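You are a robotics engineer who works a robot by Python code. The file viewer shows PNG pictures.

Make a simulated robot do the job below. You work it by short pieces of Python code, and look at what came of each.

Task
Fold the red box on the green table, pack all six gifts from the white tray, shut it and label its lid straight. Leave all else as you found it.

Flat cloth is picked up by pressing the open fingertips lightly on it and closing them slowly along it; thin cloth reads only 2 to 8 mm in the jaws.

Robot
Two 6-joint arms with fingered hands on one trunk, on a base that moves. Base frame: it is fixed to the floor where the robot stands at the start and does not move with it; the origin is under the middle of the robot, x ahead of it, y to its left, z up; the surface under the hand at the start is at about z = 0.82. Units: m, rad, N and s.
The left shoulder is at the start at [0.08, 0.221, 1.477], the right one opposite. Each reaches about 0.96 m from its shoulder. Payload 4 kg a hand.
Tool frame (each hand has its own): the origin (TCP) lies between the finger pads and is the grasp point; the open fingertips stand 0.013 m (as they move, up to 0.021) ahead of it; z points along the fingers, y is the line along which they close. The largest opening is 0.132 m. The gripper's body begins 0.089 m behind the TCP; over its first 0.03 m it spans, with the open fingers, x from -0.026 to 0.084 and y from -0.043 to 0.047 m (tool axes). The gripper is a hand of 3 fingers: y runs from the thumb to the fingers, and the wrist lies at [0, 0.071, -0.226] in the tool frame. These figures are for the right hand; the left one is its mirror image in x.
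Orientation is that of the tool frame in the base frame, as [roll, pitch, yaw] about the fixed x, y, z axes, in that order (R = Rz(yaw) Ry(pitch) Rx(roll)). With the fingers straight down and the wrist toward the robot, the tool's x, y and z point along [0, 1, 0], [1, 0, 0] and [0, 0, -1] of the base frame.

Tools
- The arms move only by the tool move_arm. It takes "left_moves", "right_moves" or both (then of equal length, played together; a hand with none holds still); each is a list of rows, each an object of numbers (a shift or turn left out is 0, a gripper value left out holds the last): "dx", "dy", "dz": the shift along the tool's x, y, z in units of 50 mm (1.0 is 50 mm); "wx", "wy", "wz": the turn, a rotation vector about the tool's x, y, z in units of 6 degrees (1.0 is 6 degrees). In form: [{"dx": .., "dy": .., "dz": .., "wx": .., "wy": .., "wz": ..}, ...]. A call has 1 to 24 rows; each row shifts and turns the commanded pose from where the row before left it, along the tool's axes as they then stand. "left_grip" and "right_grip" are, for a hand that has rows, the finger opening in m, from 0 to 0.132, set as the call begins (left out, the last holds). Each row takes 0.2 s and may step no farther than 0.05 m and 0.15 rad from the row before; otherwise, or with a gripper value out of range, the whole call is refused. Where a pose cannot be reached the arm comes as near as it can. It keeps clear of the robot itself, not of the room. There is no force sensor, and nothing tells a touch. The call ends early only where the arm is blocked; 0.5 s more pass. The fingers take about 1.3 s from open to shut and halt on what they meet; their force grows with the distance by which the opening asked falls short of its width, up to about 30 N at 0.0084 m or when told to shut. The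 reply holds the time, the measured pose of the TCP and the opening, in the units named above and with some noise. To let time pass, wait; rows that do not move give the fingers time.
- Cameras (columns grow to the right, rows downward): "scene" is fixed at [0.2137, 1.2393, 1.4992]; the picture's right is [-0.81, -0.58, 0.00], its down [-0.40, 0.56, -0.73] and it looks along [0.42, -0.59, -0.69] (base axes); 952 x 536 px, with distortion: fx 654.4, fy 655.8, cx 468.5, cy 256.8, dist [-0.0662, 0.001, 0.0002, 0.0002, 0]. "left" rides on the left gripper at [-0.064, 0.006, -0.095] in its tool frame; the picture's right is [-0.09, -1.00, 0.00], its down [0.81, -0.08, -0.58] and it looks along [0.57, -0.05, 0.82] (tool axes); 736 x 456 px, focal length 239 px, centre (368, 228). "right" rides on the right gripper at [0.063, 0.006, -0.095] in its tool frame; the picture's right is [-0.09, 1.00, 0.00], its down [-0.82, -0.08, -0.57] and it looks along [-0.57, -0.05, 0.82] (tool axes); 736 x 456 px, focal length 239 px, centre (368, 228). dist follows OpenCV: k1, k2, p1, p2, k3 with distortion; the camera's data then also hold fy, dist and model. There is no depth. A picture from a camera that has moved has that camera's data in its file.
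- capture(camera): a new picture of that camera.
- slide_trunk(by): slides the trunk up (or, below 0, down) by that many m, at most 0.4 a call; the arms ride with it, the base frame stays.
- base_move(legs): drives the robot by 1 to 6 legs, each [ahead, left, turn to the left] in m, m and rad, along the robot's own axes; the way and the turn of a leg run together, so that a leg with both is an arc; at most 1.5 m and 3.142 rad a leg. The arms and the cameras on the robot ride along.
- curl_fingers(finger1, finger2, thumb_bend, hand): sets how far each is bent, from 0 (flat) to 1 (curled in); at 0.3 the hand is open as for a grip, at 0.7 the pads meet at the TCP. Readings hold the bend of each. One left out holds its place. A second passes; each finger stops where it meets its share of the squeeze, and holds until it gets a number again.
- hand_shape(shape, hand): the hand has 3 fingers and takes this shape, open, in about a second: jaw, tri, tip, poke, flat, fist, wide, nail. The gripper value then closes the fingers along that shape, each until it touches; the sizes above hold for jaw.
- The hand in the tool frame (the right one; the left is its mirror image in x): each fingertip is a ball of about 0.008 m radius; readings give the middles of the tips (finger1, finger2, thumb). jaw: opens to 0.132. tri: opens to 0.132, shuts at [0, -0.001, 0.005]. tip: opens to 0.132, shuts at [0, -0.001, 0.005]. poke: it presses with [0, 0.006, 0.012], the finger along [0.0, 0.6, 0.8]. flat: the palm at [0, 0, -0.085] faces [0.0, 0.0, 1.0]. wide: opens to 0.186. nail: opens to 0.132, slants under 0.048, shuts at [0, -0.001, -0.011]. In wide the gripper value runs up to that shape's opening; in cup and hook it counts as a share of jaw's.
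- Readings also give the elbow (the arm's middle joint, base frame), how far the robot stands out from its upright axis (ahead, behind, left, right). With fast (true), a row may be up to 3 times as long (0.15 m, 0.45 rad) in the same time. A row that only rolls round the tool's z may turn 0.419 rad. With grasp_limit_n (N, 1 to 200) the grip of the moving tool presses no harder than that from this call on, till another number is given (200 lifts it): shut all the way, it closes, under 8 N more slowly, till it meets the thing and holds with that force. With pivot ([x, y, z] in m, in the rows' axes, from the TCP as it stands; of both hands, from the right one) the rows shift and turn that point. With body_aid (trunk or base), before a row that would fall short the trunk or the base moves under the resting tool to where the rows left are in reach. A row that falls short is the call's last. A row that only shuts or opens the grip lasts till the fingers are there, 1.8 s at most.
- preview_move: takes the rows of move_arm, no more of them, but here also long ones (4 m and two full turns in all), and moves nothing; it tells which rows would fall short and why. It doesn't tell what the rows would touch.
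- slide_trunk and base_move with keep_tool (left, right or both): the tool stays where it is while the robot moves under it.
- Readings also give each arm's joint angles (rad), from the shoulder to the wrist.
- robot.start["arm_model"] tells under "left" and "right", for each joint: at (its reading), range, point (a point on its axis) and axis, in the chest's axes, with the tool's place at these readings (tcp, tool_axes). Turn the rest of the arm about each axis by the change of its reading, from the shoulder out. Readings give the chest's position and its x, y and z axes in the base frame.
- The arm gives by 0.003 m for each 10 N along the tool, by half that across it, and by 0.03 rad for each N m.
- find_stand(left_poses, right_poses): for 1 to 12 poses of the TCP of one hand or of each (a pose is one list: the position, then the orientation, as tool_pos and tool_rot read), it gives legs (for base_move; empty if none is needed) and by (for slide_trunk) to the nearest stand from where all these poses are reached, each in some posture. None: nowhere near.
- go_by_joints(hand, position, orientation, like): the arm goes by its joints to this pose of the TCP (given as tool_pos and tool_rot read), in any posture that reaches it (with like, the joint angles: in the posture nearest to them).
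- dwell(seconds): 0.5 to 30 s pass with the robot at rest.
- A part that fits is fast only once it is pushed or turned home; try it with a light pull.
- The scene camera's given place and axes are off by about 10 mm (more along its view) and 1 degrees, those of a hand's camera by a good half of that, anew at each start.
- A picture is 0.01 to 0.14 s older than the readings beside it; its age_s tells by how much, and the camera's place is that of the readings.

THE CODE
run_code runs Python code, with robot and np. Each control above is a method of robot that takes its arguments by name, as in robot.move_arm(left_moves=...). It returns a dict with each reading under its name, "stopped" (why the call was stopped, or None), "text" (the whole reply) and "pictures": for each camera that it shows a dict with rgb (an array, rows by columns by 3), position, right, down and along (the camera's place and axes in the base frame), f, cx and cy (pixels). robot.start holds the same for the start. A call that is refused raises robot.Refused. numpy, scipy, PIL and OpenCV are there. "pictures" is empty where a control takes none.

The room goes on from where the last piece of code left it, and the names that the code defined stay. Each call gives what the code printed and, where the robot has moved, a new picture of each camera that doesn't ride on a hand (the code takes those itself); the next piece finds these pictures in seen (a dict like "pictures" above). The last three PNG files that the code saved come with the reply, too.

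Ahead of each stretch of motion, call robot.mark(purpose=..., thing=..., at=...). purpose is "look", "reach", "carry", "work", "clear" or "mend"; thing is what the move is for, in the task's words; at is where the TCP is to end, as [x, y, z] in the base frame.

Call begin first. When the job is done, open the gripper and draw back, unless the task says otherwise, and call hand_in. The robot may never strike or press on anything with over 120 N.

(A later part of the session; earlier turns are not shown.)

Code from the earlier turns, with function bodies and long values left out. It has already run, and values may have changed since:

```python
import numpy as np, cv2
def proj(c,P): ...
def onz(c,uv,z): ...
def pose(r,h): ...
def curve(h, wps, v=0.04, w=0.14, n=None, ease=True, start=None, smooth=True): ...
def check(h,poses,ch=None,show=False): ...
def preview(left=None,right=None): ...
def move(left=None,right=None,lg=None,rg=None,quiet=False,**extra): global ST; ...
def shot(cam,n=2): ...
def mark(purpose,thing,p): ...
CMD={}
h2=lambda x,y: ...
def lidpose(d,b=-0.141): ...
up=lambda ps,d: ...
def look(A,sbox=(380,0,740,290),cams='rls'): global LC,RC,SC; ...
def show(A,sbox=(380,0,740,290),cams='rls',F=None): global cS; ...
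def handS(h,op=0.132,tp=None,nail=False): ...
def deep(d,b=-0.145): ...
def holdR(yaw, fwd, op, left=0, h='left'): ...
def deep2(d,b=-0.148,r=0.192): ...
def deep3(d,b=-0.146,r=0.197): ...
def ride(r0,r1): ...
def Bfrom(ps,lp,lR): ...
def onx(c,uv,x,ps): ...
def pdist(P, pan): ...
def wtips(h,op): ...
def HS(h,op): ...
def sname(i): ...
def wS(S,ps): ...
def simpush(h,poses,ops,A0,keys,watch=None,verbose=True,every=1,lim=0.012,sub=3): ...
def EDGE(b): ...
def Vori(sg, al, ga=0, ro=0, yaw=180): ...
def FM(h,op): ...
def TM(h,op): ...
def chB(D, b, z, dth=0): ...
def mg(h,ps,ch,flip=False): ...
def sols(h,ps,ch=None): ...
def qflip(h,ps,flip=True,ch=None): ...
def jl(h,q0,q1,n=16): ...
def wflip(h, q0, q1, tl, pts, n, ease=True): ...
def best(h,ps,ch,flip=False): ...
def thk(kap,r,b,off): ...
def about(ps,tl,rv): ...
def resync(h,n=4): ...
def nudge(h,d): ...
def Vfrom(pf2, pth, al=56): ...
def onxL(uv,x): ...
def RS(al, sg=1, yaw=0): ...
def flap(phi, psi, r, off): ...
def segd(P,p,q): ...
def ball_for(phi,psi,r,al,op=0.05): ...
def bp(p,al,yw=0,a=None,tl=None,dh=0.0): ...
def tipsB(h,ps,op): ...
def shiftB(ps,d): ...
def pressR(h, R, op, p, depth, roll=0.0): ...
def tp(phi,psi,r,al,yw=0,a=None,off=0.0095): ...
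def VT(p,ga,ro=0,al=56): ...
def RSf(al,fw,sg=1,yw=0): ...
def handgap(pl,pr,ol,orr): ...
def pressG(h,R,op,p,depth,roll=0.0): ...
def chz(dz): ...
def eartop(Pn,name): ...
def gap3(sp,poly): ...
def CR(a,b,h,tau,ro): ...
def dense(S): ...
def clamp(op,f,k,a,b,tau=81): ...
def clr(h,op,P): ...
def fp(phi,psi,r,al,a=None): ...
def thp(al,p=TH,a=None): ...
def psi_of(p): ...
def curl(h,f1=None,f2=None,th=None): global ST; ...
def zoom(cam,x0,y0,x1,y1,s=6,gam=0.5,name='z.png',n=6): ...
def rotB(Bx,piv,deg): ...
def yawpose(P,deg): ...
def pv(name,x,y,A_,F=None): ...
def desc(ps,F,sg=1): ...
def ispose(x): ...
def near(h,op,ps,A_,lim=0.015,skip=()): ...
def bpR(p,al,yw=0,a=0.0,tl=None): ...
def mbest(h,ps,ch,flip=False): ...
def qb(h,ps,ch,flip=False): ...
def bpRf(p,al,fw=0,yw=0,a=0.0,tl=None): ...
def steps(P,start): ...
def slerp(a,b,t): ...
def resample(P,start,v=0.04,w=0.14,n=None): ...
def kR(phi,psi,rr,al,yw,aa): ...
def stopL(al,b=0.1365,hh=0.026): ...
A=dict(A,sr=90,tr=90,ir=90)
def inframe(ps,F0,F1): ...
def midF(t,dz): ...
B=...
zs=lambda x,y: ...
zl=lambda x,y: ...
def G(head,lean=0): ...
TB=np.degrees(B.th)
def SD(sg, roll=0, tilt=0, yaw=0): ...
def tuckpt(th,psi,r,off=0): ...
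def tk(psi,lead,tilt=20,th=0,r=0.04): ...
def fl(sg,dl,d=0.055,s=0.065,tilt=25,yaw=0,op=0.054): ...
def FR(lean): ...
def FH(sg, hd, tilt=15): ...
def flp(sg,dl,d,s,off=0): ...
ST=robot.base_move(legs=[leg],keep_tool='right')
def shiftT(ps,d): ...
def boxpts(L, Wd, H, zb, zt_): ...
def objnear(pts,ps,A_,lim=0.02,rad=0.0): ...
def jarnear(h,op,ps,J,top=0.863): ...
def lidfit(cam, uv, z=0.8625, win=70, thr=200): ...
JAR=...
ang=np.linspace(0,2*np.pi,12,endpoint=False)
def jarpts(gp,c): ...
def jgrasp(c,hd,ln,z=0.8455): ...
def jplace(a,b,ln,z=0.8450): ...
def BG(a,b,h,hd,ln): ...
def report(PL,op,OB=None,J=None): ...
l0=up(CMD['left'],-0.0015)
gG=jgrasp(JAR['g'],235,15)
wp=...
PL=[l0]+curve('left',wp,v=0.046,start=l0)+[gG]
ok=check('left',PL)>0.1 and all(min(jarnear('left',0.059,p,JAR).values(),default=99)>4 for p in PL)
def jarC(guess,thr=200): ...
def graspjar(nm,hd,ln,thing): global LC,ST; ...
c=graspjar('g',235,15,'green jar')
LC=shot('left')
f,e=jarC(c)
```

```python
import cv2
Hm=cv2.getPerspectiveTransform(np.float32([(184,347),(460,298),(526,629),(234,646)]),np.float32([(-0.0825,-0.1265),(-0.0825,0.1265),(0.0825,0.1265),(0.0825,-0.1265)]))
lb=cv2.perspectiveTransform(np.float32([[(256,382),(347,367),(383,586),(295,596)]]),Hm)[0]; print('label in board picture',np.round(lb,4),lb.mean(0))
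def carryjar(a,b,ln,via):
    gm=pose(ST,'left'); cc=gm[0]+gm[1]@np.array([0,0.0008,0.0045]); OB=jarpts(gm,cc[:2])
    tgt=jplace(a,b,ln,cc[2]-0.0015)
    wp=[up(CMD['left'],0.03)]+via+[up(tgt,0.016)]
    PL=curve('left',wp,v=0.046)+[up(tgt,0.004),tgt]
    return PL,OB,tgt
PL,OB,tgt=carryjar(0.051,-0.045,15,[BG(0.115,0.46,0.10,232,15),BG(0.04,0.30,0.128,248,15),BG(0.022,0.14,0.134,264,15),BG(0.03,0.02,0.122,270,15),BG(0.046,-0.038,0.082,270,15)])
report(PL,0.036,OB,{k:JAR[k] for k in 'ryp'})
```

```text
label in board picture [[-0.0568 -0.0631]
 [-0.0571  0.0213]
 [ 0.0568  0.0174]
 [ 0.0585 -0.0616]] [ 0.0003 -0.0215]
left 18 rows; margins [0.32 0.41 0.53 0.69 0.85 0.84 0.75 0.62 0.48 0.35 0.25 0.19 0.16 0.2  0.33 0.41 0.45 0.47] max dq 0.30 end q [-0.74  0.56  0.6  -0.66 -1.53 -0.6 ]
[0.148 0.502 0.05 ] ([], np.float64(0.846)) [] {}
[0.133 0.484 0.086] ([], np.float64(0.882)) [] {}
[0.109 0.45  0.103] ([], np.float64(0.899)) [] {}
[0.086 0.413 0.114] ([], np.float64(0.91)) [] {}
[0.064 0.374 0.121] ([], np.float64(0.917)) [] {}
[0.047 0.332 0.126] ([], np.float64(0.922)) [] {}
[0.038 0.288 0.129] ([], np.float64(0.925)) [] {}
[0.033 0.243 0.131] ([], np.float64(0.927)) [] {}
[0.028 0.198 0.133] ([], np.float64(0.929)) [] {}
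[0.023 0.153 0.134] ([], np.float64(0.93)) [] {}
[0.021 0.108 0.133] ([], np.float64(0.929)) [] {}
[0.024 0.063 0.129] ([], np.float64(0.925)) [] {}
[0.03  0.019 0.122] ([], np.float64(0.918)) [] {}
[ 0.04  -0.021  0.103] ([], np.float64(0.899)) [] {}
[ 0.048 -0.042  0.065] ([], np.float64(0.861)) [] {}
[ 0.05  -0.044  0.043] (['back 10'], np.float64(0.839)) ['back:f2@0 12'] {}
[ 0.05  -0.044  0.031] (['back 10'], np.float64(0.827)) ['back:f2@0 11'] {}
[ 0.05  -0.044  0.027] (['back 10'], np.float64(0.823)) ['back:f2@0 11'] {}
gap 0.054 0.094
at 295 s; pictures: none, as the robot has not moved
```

```python
mark('carry','green jar',tgt[0])
r=move(left=PL)
look(A,(480,0,860,380),'rl')
```

```text
left tcp [ 0.05   -0.0448  0.0281] err [ 0.1 -0.6  1.2] [ 0.1 -0.1  0.1] open 0.0339 wide q [-0.74  0.56  0.62 -0.66 -1.54 -0.59]
   tips [[0.0397, -0.0698, 0.0202], [0.063, -0.0692, 0.0258], [0.0508, -0.0197, 0.0236]]
right tcp [-0.048  -0.247   0.1943] err [-0.1 -2.5 -1.2] [0.1 0.2 0.1] open 0.0505 wide q [ 0.35 -0.09  2.01 -0.06 -1.82 -1.78]
   tips [[-0.057, -0.2153, 0.2086], [-0.0331, -0.2191, 0.2104], [-0.0492, -0.2724, 0.1713]]
t 299.8 stopped None chest z 1.5354
at 300 s; pictures: scene, r.png, l.png
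```

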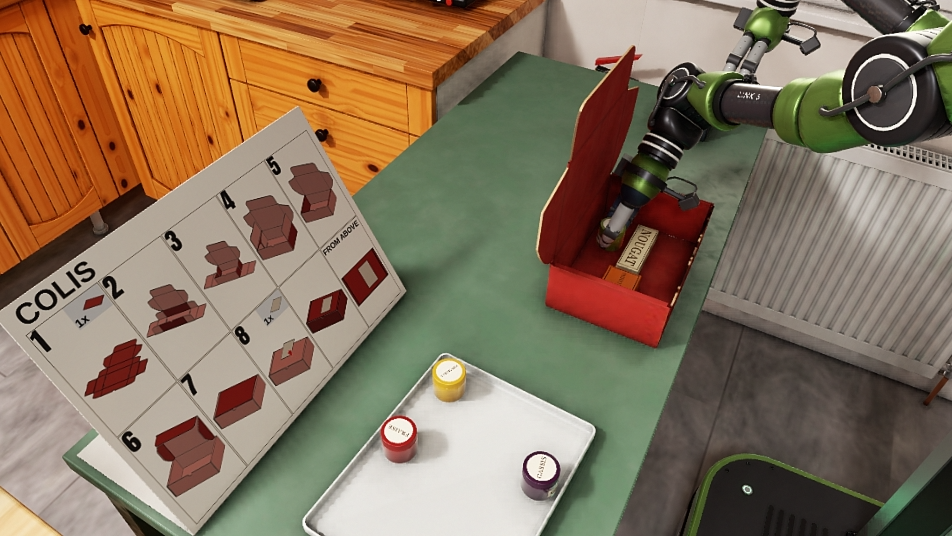

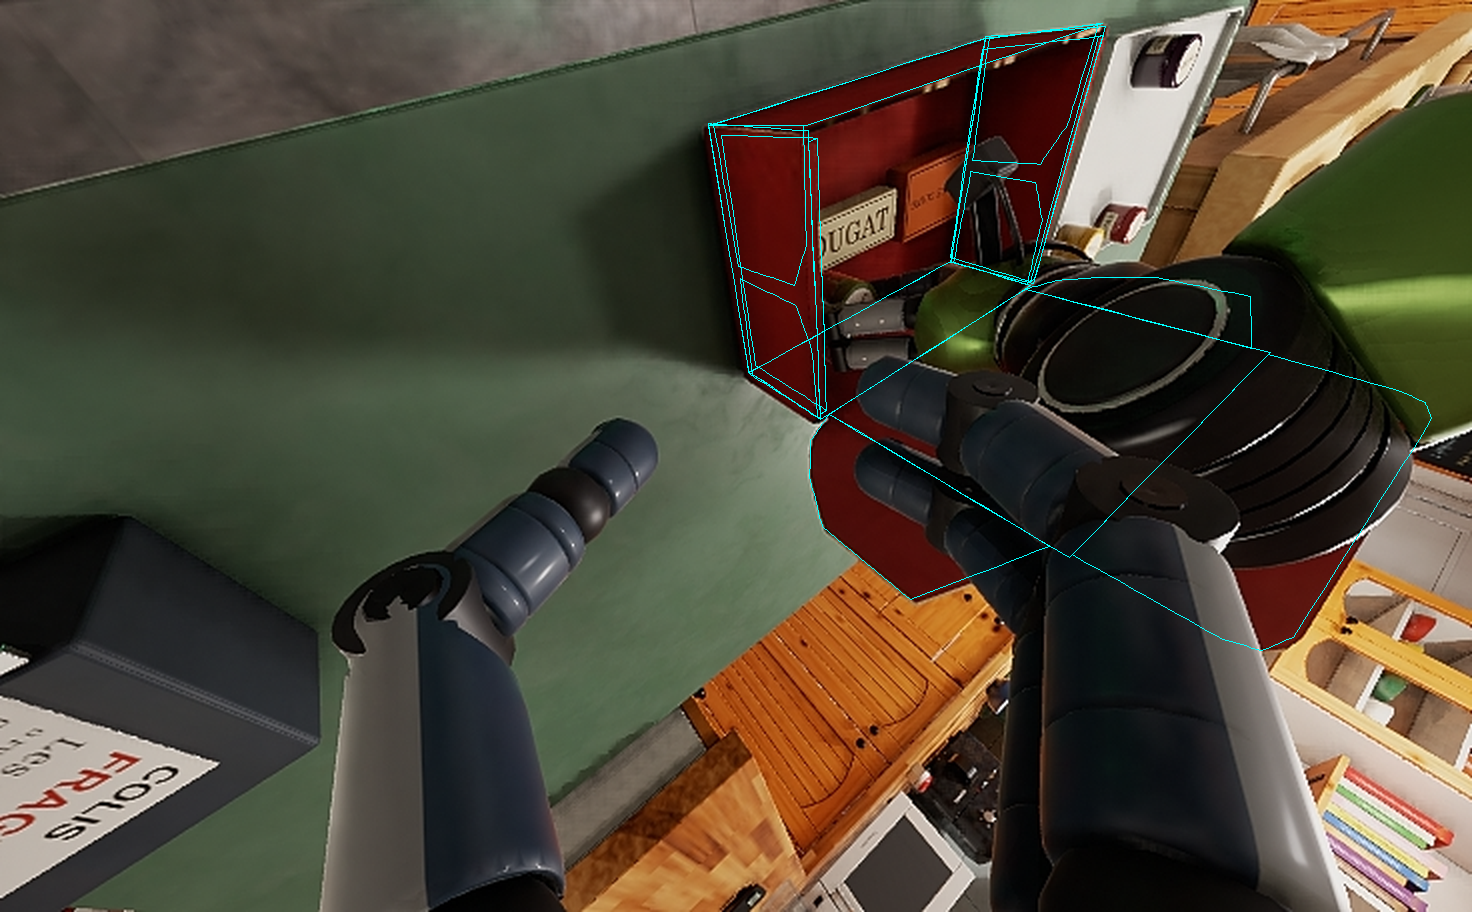

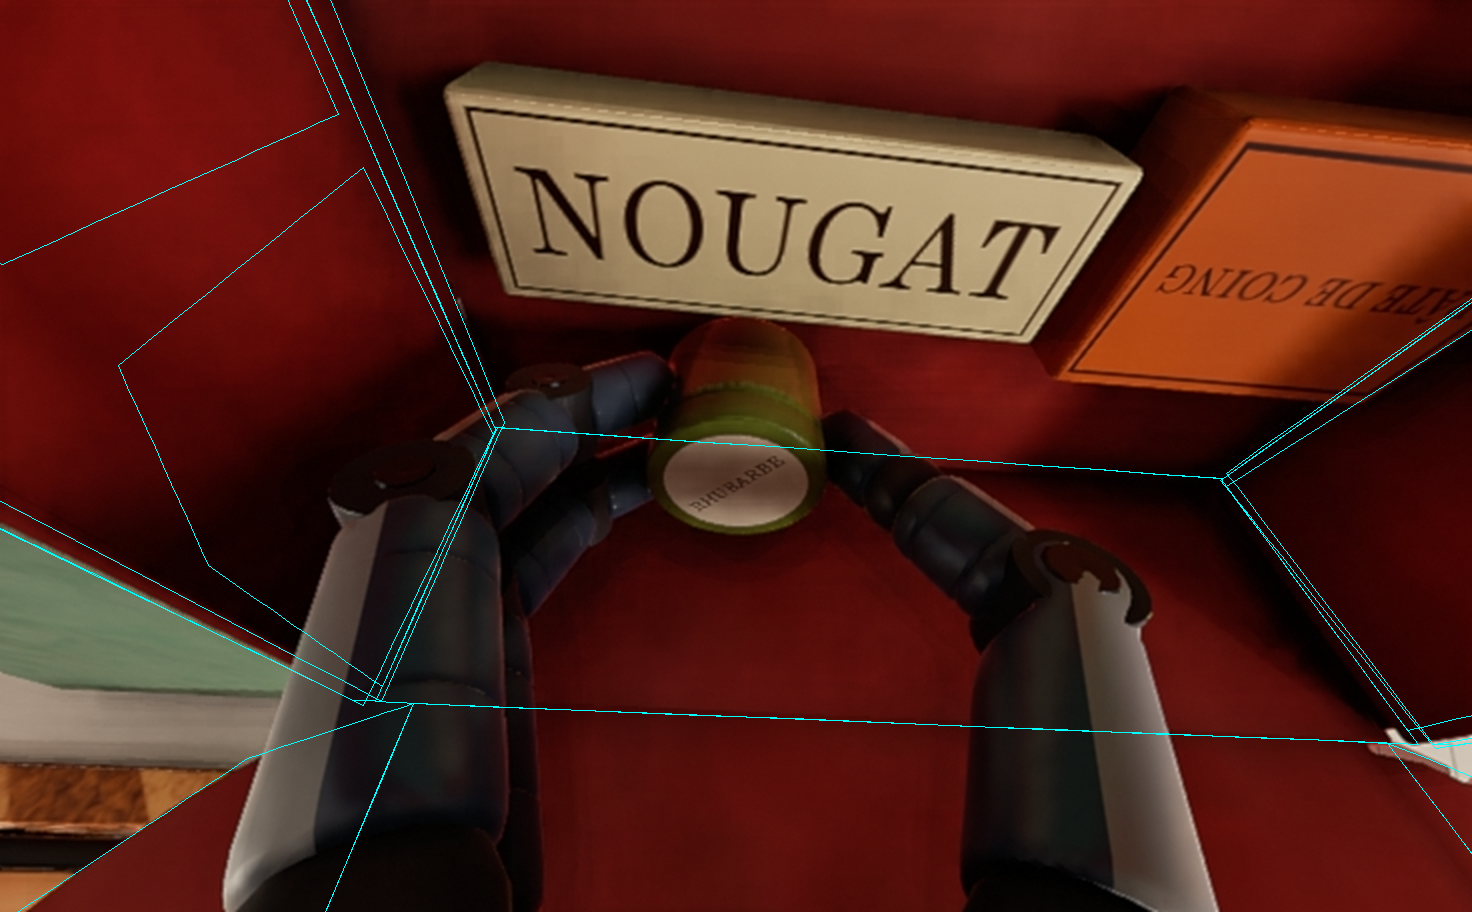

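```python
print('orange corners',[np.round(B.l(onz(LC,h2(*p),0.8445)),4) for p in [(1055,378),(1247,122)]],'nougat',[np.round(B.l(onz(LC,h2(*p),0.842)),4) for p in [(444,88),(506,293),(1030,343),(1142,172)]])
INBOX={'g':B.w([0.051,-0.0455,0])[:2]}
del JAR['g']
l0=CMD['left']; gR=jgrasp(JAR['r'],272,15)
wp=[shiftB(up(l0,0.035),[-0.002,0,0]),BG(0.036,-0.01,0.102,270,15),BG(0.025,0.12,0.12,270,15),BG(0.035,0.27,0.112,268,15),BG(0.10,0.385,0.095,266,15),up(gR,0.04),up(gR,0.012)]
PL=[l0]+curve('left',wp,v=0.046,start=l0)+[gR]
report(PL,0.056,None,{**JAR,**INBOX})
def safe(PL,op,J,mg=0.08):
    a=check('left',PL)>mg
    b=all(min(jarnear('left',op,p,J).values(),default=99)>=4 for p in PL)
    c=all(not [x for x in near('left',op,p,A,0.004,('base',)) if not x.startswith('table')] for p in PL)
    return a and b and c
if safe(PL,0.056,{**JAR,**INBOX}):
    mark('reach','red jar',gR[0])
    r=move(left=PL,lg=0.056)
    c=graspjar('r',272,15,'red jar')
    LC=shot('left'); show(None,None,'l')
    PL,OB,tgt=carryjar(0.0535,0.045,15,[BG(0.105,0.385,0.10,266,15),BG(0.04,0.27,0.128,268,15),BG(0.025,0.14,0.134,270,15),BG(0.038,0.06,0.115,270,15),BG(0.051,0.045,0.075,270,15)])
    report(PL,0.036,OB,{**{k:JAR[k] for k in 'yp'},**INBOX})
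```

```text
orange corners [array([0.0278, 0.0206, 0.0233]), array([-0.0196,  0.0198,  0.0233])] nougat [array([-0.0129, -0.0951,  0.0208]), array([ 0.0199, -0.0955,  0.0208]), array([0.0212, 0.0121, 0.0208]), array([-0.0115,  0.0117,  0.0208])]
left 17 rows; margins [0.47 0.39 0.25 0.19 0.19 0.22 0.27 0.35 0.43 0.51 0.6  0.69 0.77 0.86 0.98 0.91 0.84] max dq 0.28 end q [ 0.24  0.4   0.88 -0.74 -0.93 -1.47]
[ 0.05  -0.044  0.027]  ['back:f2@0 11', 'tr:f2@67 11', 'ir:f1@67 8'] {'g': 8}
[ 0.049 -0.044  0.048]  ['ir:f1@56 10'] {'g': 8}
[ 0.042 -0.031  0.087]  [] {}
[0.033 0.005 0.107]  [] {}
[0.028 0.047 0.115]  [] {}
[0.025 0.09  0.119]  [] {}
[0.025 0.133 0.12 ]  [] {}
[0.027 0.176 0.119]  [] {}
[0.03  0.219 0.116]  [] {}
[0.034 0.261 0.113]  [] {}
[0.045 0.303 0.109]  [] {}
[0.066 0.34  0.104]  [] {}
[0.091 0.374 0.098]  [] {}
[0.119 0.405 0.088]  [] {}
[0.14  0.425 0.062]  [] {'r': 12}
[0.14  0.425 0.041]  [] {'r': 8}
[0.14  0.425 0.029]  [] {'r': 8}
gap 0.054 0.119
left 17 rows; margins [0.47 0.39 0.25 0.19 0.19 0.22 0.27 0.35 0.43 0.51 0.6  0.69 0.77 0.86 0.98 0.91 0.84] max dq 0.28 end q [ 0.24  0.4   0.88 -0.74 -0.93 -1.47]
left tcp [0.1423 0.4254 0.0307] err [2.  0.4 2.1] [-0.2  0.1 -0.1] open 0.0558 wide q [ 0.24  0.39  0.9  -0.73 -0.94 -1.48]
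   tips [[0.1281, 0.3905, 0.0233], [0.1517, 0.3882, 0.0296], [0.1469, 0.4627, 0.0267]]
right tcp [-0.0483 -0.2452  0.1943] err [-0.4 -0.8 -1.2] [ 0.1 -0.   0.1] open 0.0505 wide q [ 0.35 -0.09  2.01 -0.06 -1.82 -1.78]
   tips [[-0.0573, -0.2135, 0.2086], [-0.0335, -0.2173, 0.2104], [-0.0494, -0.2707, 0.1713]]
t 305.3 stopped None chest z 1.534
fit [0.504  0.941  0.0156] 0.0001 guess [0.5043 0.9408]
off [-2.2 -0.4 -2.1]
left tcp [0.1397 0.4252 0.0295] err [1.2 0.3 2.5] [-0.2  0.1 -0.1] open 0.0367 wide q [ 0.24  0.38  0.9  -0.73 -0.93 -1.48]
   tips [[0.1267, 0.401, 0.0233], [0.1498, 0.3986, 0.028], [0.1423, 0.4486, 0.028]]
right tcp [-0.0481 -0.2452  0.1943] err [-0.2 -0.7 -1.2] [ 0.1 -0.   0.1] open 0.0505 wide q [ 0.35 -0.09  2.01 -0.06 -1.82 -1.78]
   tips [[-0.0571, -0.2134, 0.2086], [-0.0333, -0.2173, 0.2104], [-0.0492, -0.2706, 0.1713]]
t 306.4 stopped None chest z 1.534
left 15 rows; margins [0.97 0.87 0.76 0.66 0.57 0.48 0.39 0.31 0.24 0.2  0.23 0.34 0.4  0.43 0.44] max dq 0.23 end q [-0.59  0.32  1.   -0.7  -1.57 -0.8 ]
[0.139 0.425 0.049] ([], np.float64(0.844)) [] {}
[0.124 0.409 0.084] ([], np.float64(0.879)) [] {}
[0.1   0.377 0.103] ([], np.float64(0.898)) [] {}
[0.074 0.343 0.115] ([], np.float64(0.91)) [] {}
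[0.052 0.306 0.124] ([], np.float64(0.918)) [] {}
[0.039 0.264 0.128] ([], np.float64(0.923)) [] {}
[0.034 0.221 0.131] ([], np.float64(0.926)) [] {}
[0.029 0.177 0.133] ([], np.float64(0.928)) [] {}
[0.025 0.133 0.134] ([], np.float64(0.929)) [] {}
[0.029 0.09  0.127] ([], np.float64(0.922)) [] {}
[0.042 0.054 0.107] ([], np.float64(0.902)) [] {}
[0.052 0.045 0.066] (['back 9', 'lid 11'], np.float64(0.861)) ['back:f2@0 11'] {}
[0.052 0.046 0.044] (['back 8'], np.float64(0.839)) ['back:f2@0 9', 'tl:th@67 10', 'il:th@64 8'] {}
[0.052 0.046 0.032] (['back 7'], np.float64(0.827)) ['back:f2@0 9', 'tl:th@67 9', 'il:th@67 6'] {}
[0.052 0.046 0.028] (['back 7'], np.float64(0.823)) ['back:f2@0 9', 'tl:th@67 10', 'il:th@67 6'] {}
gap 0.142 0.12
at 306 s; pictures: scene, l.png
```

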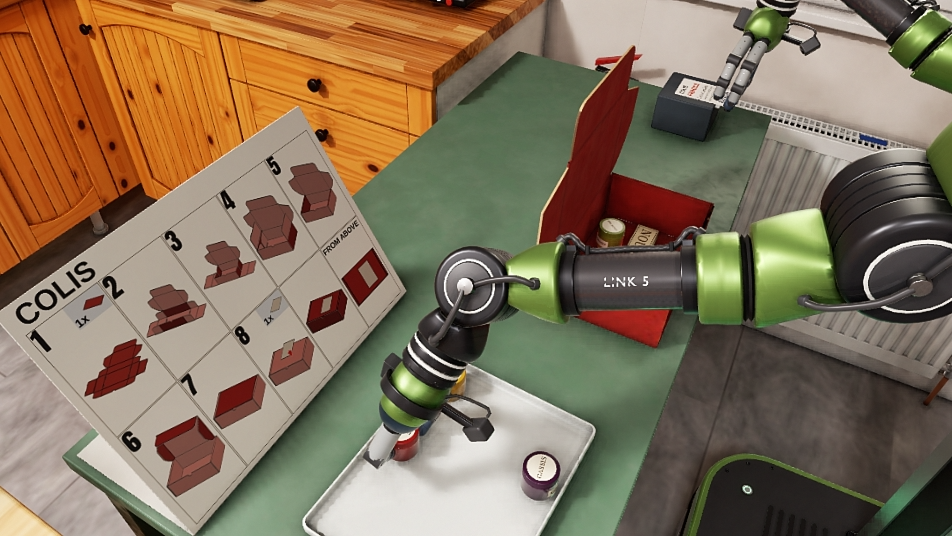

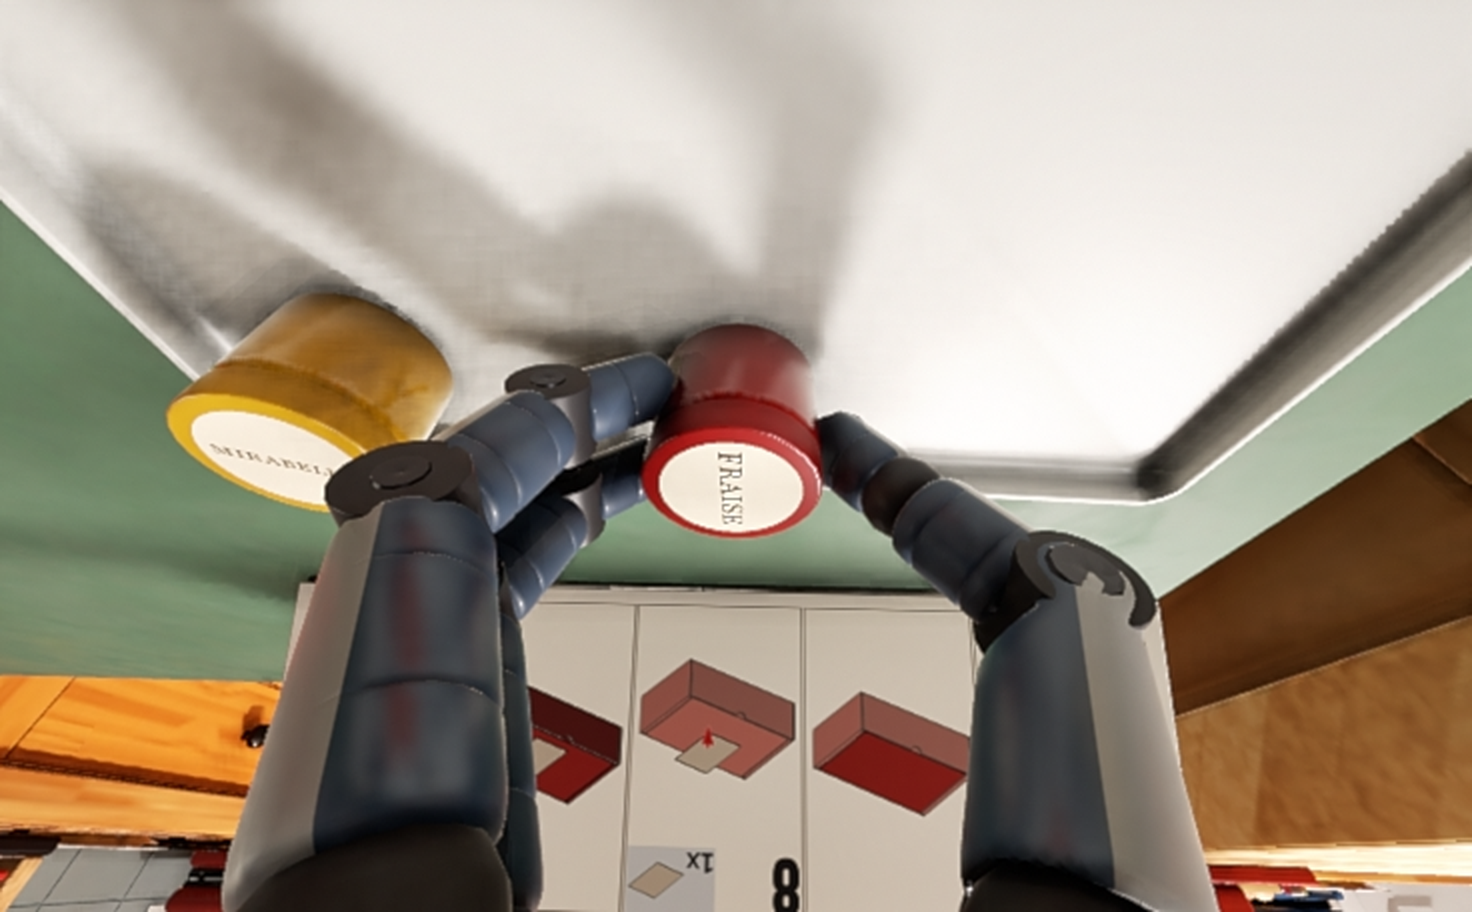

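```python
PL,OB,tgt=carryjar(0.0545,0.035,15,[BG(0.105,0.385,0.10,266,15),BG(0.04,0.27,0.128,268,15),BG(0.025,0.14,0.134,270,15),BG(0.038,0.052,0.115,270,15),BG(0.052,0.035,0.075,270,15)])
print(near('left',0.056,tgt,A,0.012,('base',)),jarnear('left',0.056,tgt,INBOX))
if safe(PL,0.036,{**{k:JAR[k] for k in 'yp'},**INBOX}):
    mark('carry','red jar',tgt[0])
    r=move(left=PL)
    look(A,(480,0,860,380),'l')
```

```text
['back:f2@0 8', 'il:th@67 12'] {'g': 8}
left 15 rows; margins [0.97 0.87 0.75 0.66 0.57 0.47 0.38 0.3  0.23 0.2  0.22 0.33 0.39 0.43 0.44] max dq 0.23 end q [-0.61  0.35  0.96 -0.7  -1.57 -0.78]
left tcp [0.0539 0.0356 0.0286] err [ 0.6 -0.2  0.6] [ 0. -0. -0.] open 0.0352 wide q [-0.61  0.35  0.96 -0.7  -1.57 -0.77]
   tips [[0.0442, 0.0108, 0.0209], [0.0664, 0.0101, 0.027], [0.0548, 0.0592, 0.0253]]
right tcp [-0.0471 -0.2459  0.1934] err [ 0.8 -1.4 -2.1] [0.2 0.  0. ] open 0.0505 wide q [ 0.35 -0.09  2.01 -0.06 -1.82 -1.78]
   tips [[-0.056, -0.2142, 0.2077], [-0.0322, -0.218, 0.2095], [-0.0482, -0.2713, 0.1703]]
t 310.5 stopped None chest z 1.5352
at 310 s; pictures: scene, l.png
```

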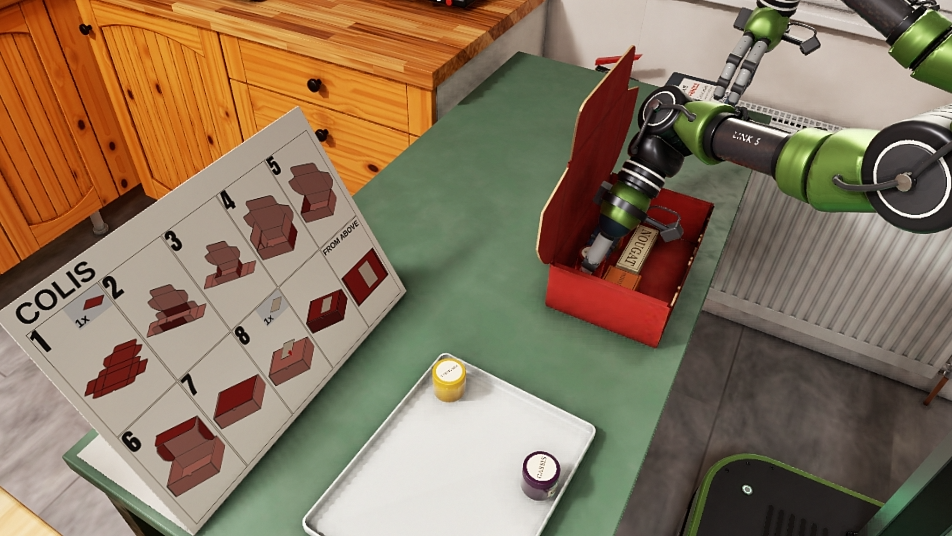

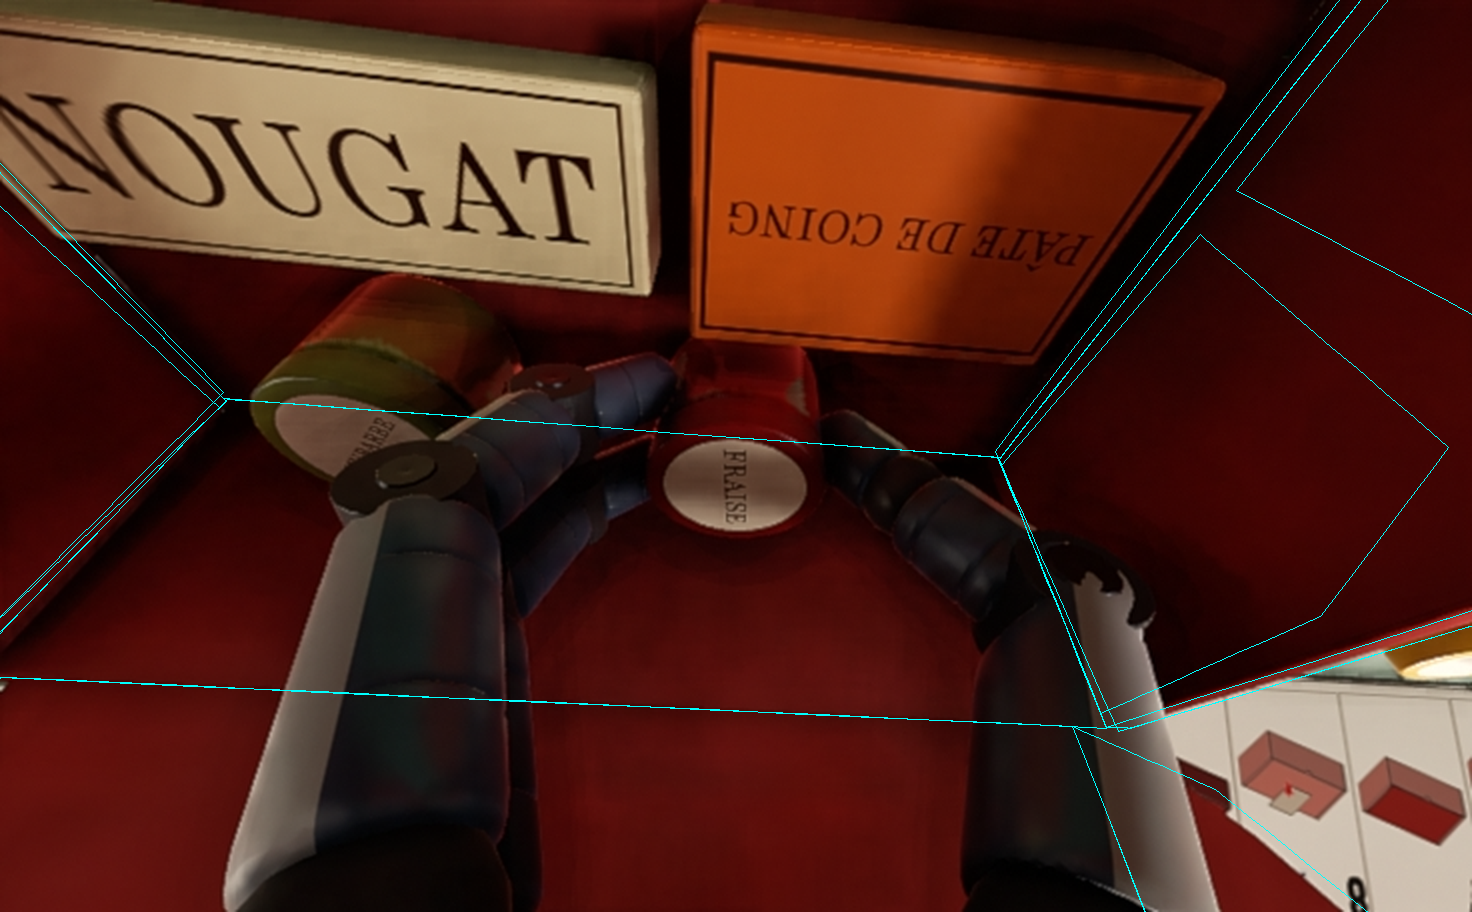

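```python
INBOX['r']=B.w([0.055,0.035,0])[:2]; del JAR['r']
l0=CMD['left']; gY=jgrasp(JAR['y'],272,4)
wp=[shiftB(up(l0,0.035),[-0.002,0,0]),BG(0.04,0.05,0.10,270,15),BG(0.028,0.13,0.118,270,14),BG(0.04,0.24,0.108,268,10),BG(0.10,0.305,0.088,266,6),up(gY,0.04),up(gY,0.012)]
PL=[l0]+curve('left',wp,v=0.046,start=l0)+[gY]
report(PL,0.056,None,{**JAR,**INBOX})
if safe(PL,0.056,{**JAR,**INBOX}):
    mark('reach','yellow jar',gY[0])
    r=move(left=PL,lg=0.056,quiet=True)
    c=graspjar('y',272,4,'yellow jar')
    LC=shot('left'); show(None,None,'l')
    PL,OB,tgt=carryjar(-0.043,-0.045,4,[BG(0.105,0.30,0.095,266,8),BG(0.04,0.23,0.127,268,13),BG(0.012,0.12,0.132,270,14),BG(-0.012,0.01,0.108,270,10),BG(-0.036,-0.04,0.072,270,5)])
    report(PL,0.036,OB,{'p':JAR['p'],**INBOX}); print(near('left',0.056,tgt,A,0.012,('base',)))
```

```text
left 13 rows; margins [0.44 0.38 0.27 0.23 0.25 0.31 0.38 0.45 0.52 0.6  0.71 0.77 0.76] max dq 0.26 end q [ 0.03  0.47  0.79 -0.74 -1.2  -1.42]
[0.053 0.036 0.028]  ['back:f2@0 8', 'il:th@67 12'] {'g': 8, 'r': 8}
[0.052 0.036 0.05 ]  ['back:f2@0 9'] {'g': 16, 'r': 9}
[0.044 0.044 0.091]  [] {}
[0.032 0.079 0.111]  [] {}
[0.028 0.122 0.118]  [] {}
[0.031 0.165 0.117]  [] {}
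[0.036 0.209 0.112]  [] {}
[0.043 0.251 0.106]  [] {}
[0.071 0.283 0.098]  [] {}
[0.105 0.309 0.086]  [] {}
[0.133 0.323 0.063]  [] {'y': 14}
[0.133 0.323 0.041]  [] {'y': 8}
[0.133 0.323 0.029]  [] {'y': 8}
gap 0.133 0.111
left 13 rows; margins [0.44 0.38 0.27 0.23 0.25 0.31 0.38 0.45 0.52 0.6  0.71 0.77 0.76] max dq 0.26 end q [ 0.03  0.47  0.79 -0.74 -1.2  -1.42]
fit [0.5071 0.841  0.0153] 0.0002 guess [0.5095 0.8392]
off [-5.3  2.2 -0.2]
left tcp [0.1317 0.3257 0.0288] err [ 2.3 -0.   0.2] [ 0.   0.  -0.1] open 0.0361 wide q [ 0.02  0.45  0.83 -0.74 -1.21 -1.42]
   tips [[0.1178, 0.3025, 0.0236], [0.1417, 0.2982, 0.0247], [0.1339, 0.3489, 0.0267]]
right tcp [-0.048  -0.2457  0.1941] err [-0.2 -1.2 -1.4] [0.  0.1 0.1] open 0.0505 wide q [ 0.35 -0.09  2.01 -0.06 -1.82 -1.78]
   tips [[-0.057, -0.2139, 0.2083], [-0.0332, -0.2177, 0.2101], [-0.0492, -0.2712, 0.1711]]
t 316.2 stopped None chest z 1.534
left 15 rows; margins [0.73 0.62 0.53 0.46 0.39 0.31 0.23 0.16 0.11 0.09 0.08 0.12 0.17 0.21 0.22] max dq 0.26 end q [-0.8   0.37  0.95 -0.52 -1.79 -0.74]
[0.129 0.326 0.05 ] ([], np.float64(0.846)) [] {}
[0.116 0.311 0.085] ([], np.float64(0.88)) [] {}
[0.089 0.285 0.106] ([], np.float64(0.9)) [] {}
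[0.06  0.258 0.12 ] ([], np.float64(0.913)) [] {}
[0.038 0.223 0.128] ([], np.float64(0.92)) [] {}
[0.026 0.182 0.13 ] ([], np.float64(0.923)) [] {}
[0.017 0.141 0.132] ([], np.float64(0.924)) [] {}
[0.007 0.099 0.131] ([], np.float64(0.924)) [] {}
[-0.001  0.058  0.123] ([], np.float64(0.916)) [] {}
[-0.01   0.018  0.111] ([], np.float64(0.905)) [] {}
[-0.023 -0.019  0.094] ([], np.float64(0.889)) [] {}
[-0.039 -0.042  0.064] ([], np.float64(0.859)) [] {}
[-0.043 -0.044  0.043] ([], np.float64(0.839)) [] {}
[-0.043 -0.044  0.031] ([], np.float64(0.827)) [] {}
[-0.043 -0.044  0.027] ([], np.float64(0.823)) [] {}
gap 0.048 0.115
['tr:f2@67 11', 'ir:f1@67 8']
at 316 s; pictures: scene, l.png
```

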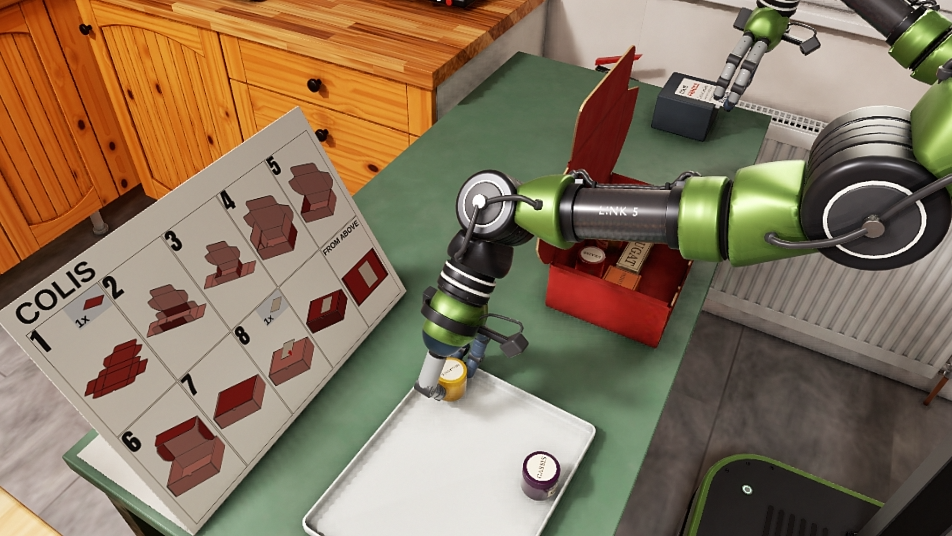

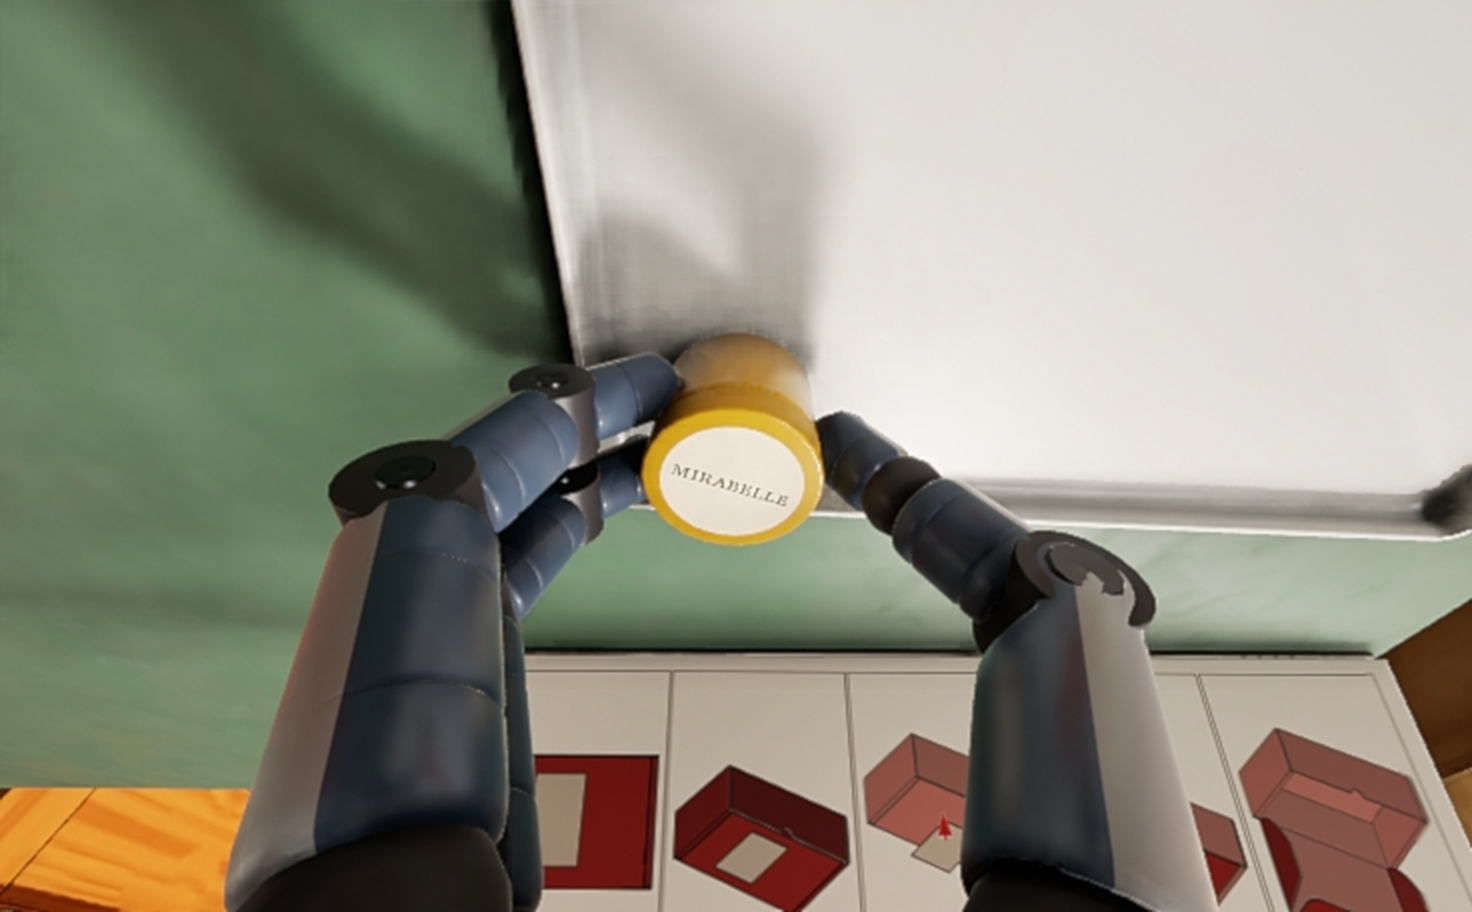

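```python
preview(left=PL)
mark('carry','yellow jar',tgt[0])
r=move(left=PL)
look(A,(480,0,860,380),'rl')
```

```text
every row is in reach
left fingertips at the last pose, as now bent (base frame): [[0.372, 0.427, 0.843], [0.396, 0.429, 0.845], [0.378, 0.476, 0.847]]
left tcp [-0.0444 -0.0427  0.0276] err [-1.1  1.5  0.3] [-0.  -0.1 -0. ] open 0.0357 wide q [-0.81  0.37  0.94 -0.52 -1.78 -0.73]
   tips [[-0.0554, -0.0663, 0.0231], [-0.0321, -0.0677, 0.0233], [-0.0442, -0.0195, 0.0247]]
right tcp [-0.049  -0.2467  0.1938] err [-1.1 -2.2 -1.7] [0.1 0.2 0.1] open 0.0505 wide q [ 0.35 -0.09  2.01 -0.06 -1.82 -1.78]
   tips [[-0.058, -0.2149, 0.2081], [-0.0341, -0.2188, 0.2099], [-0.0501, -0.2721, 0.1708]]
t 320.4 stopped None chest z 1.5349
at 320 s; pictures: scene, r.png, l.png
```

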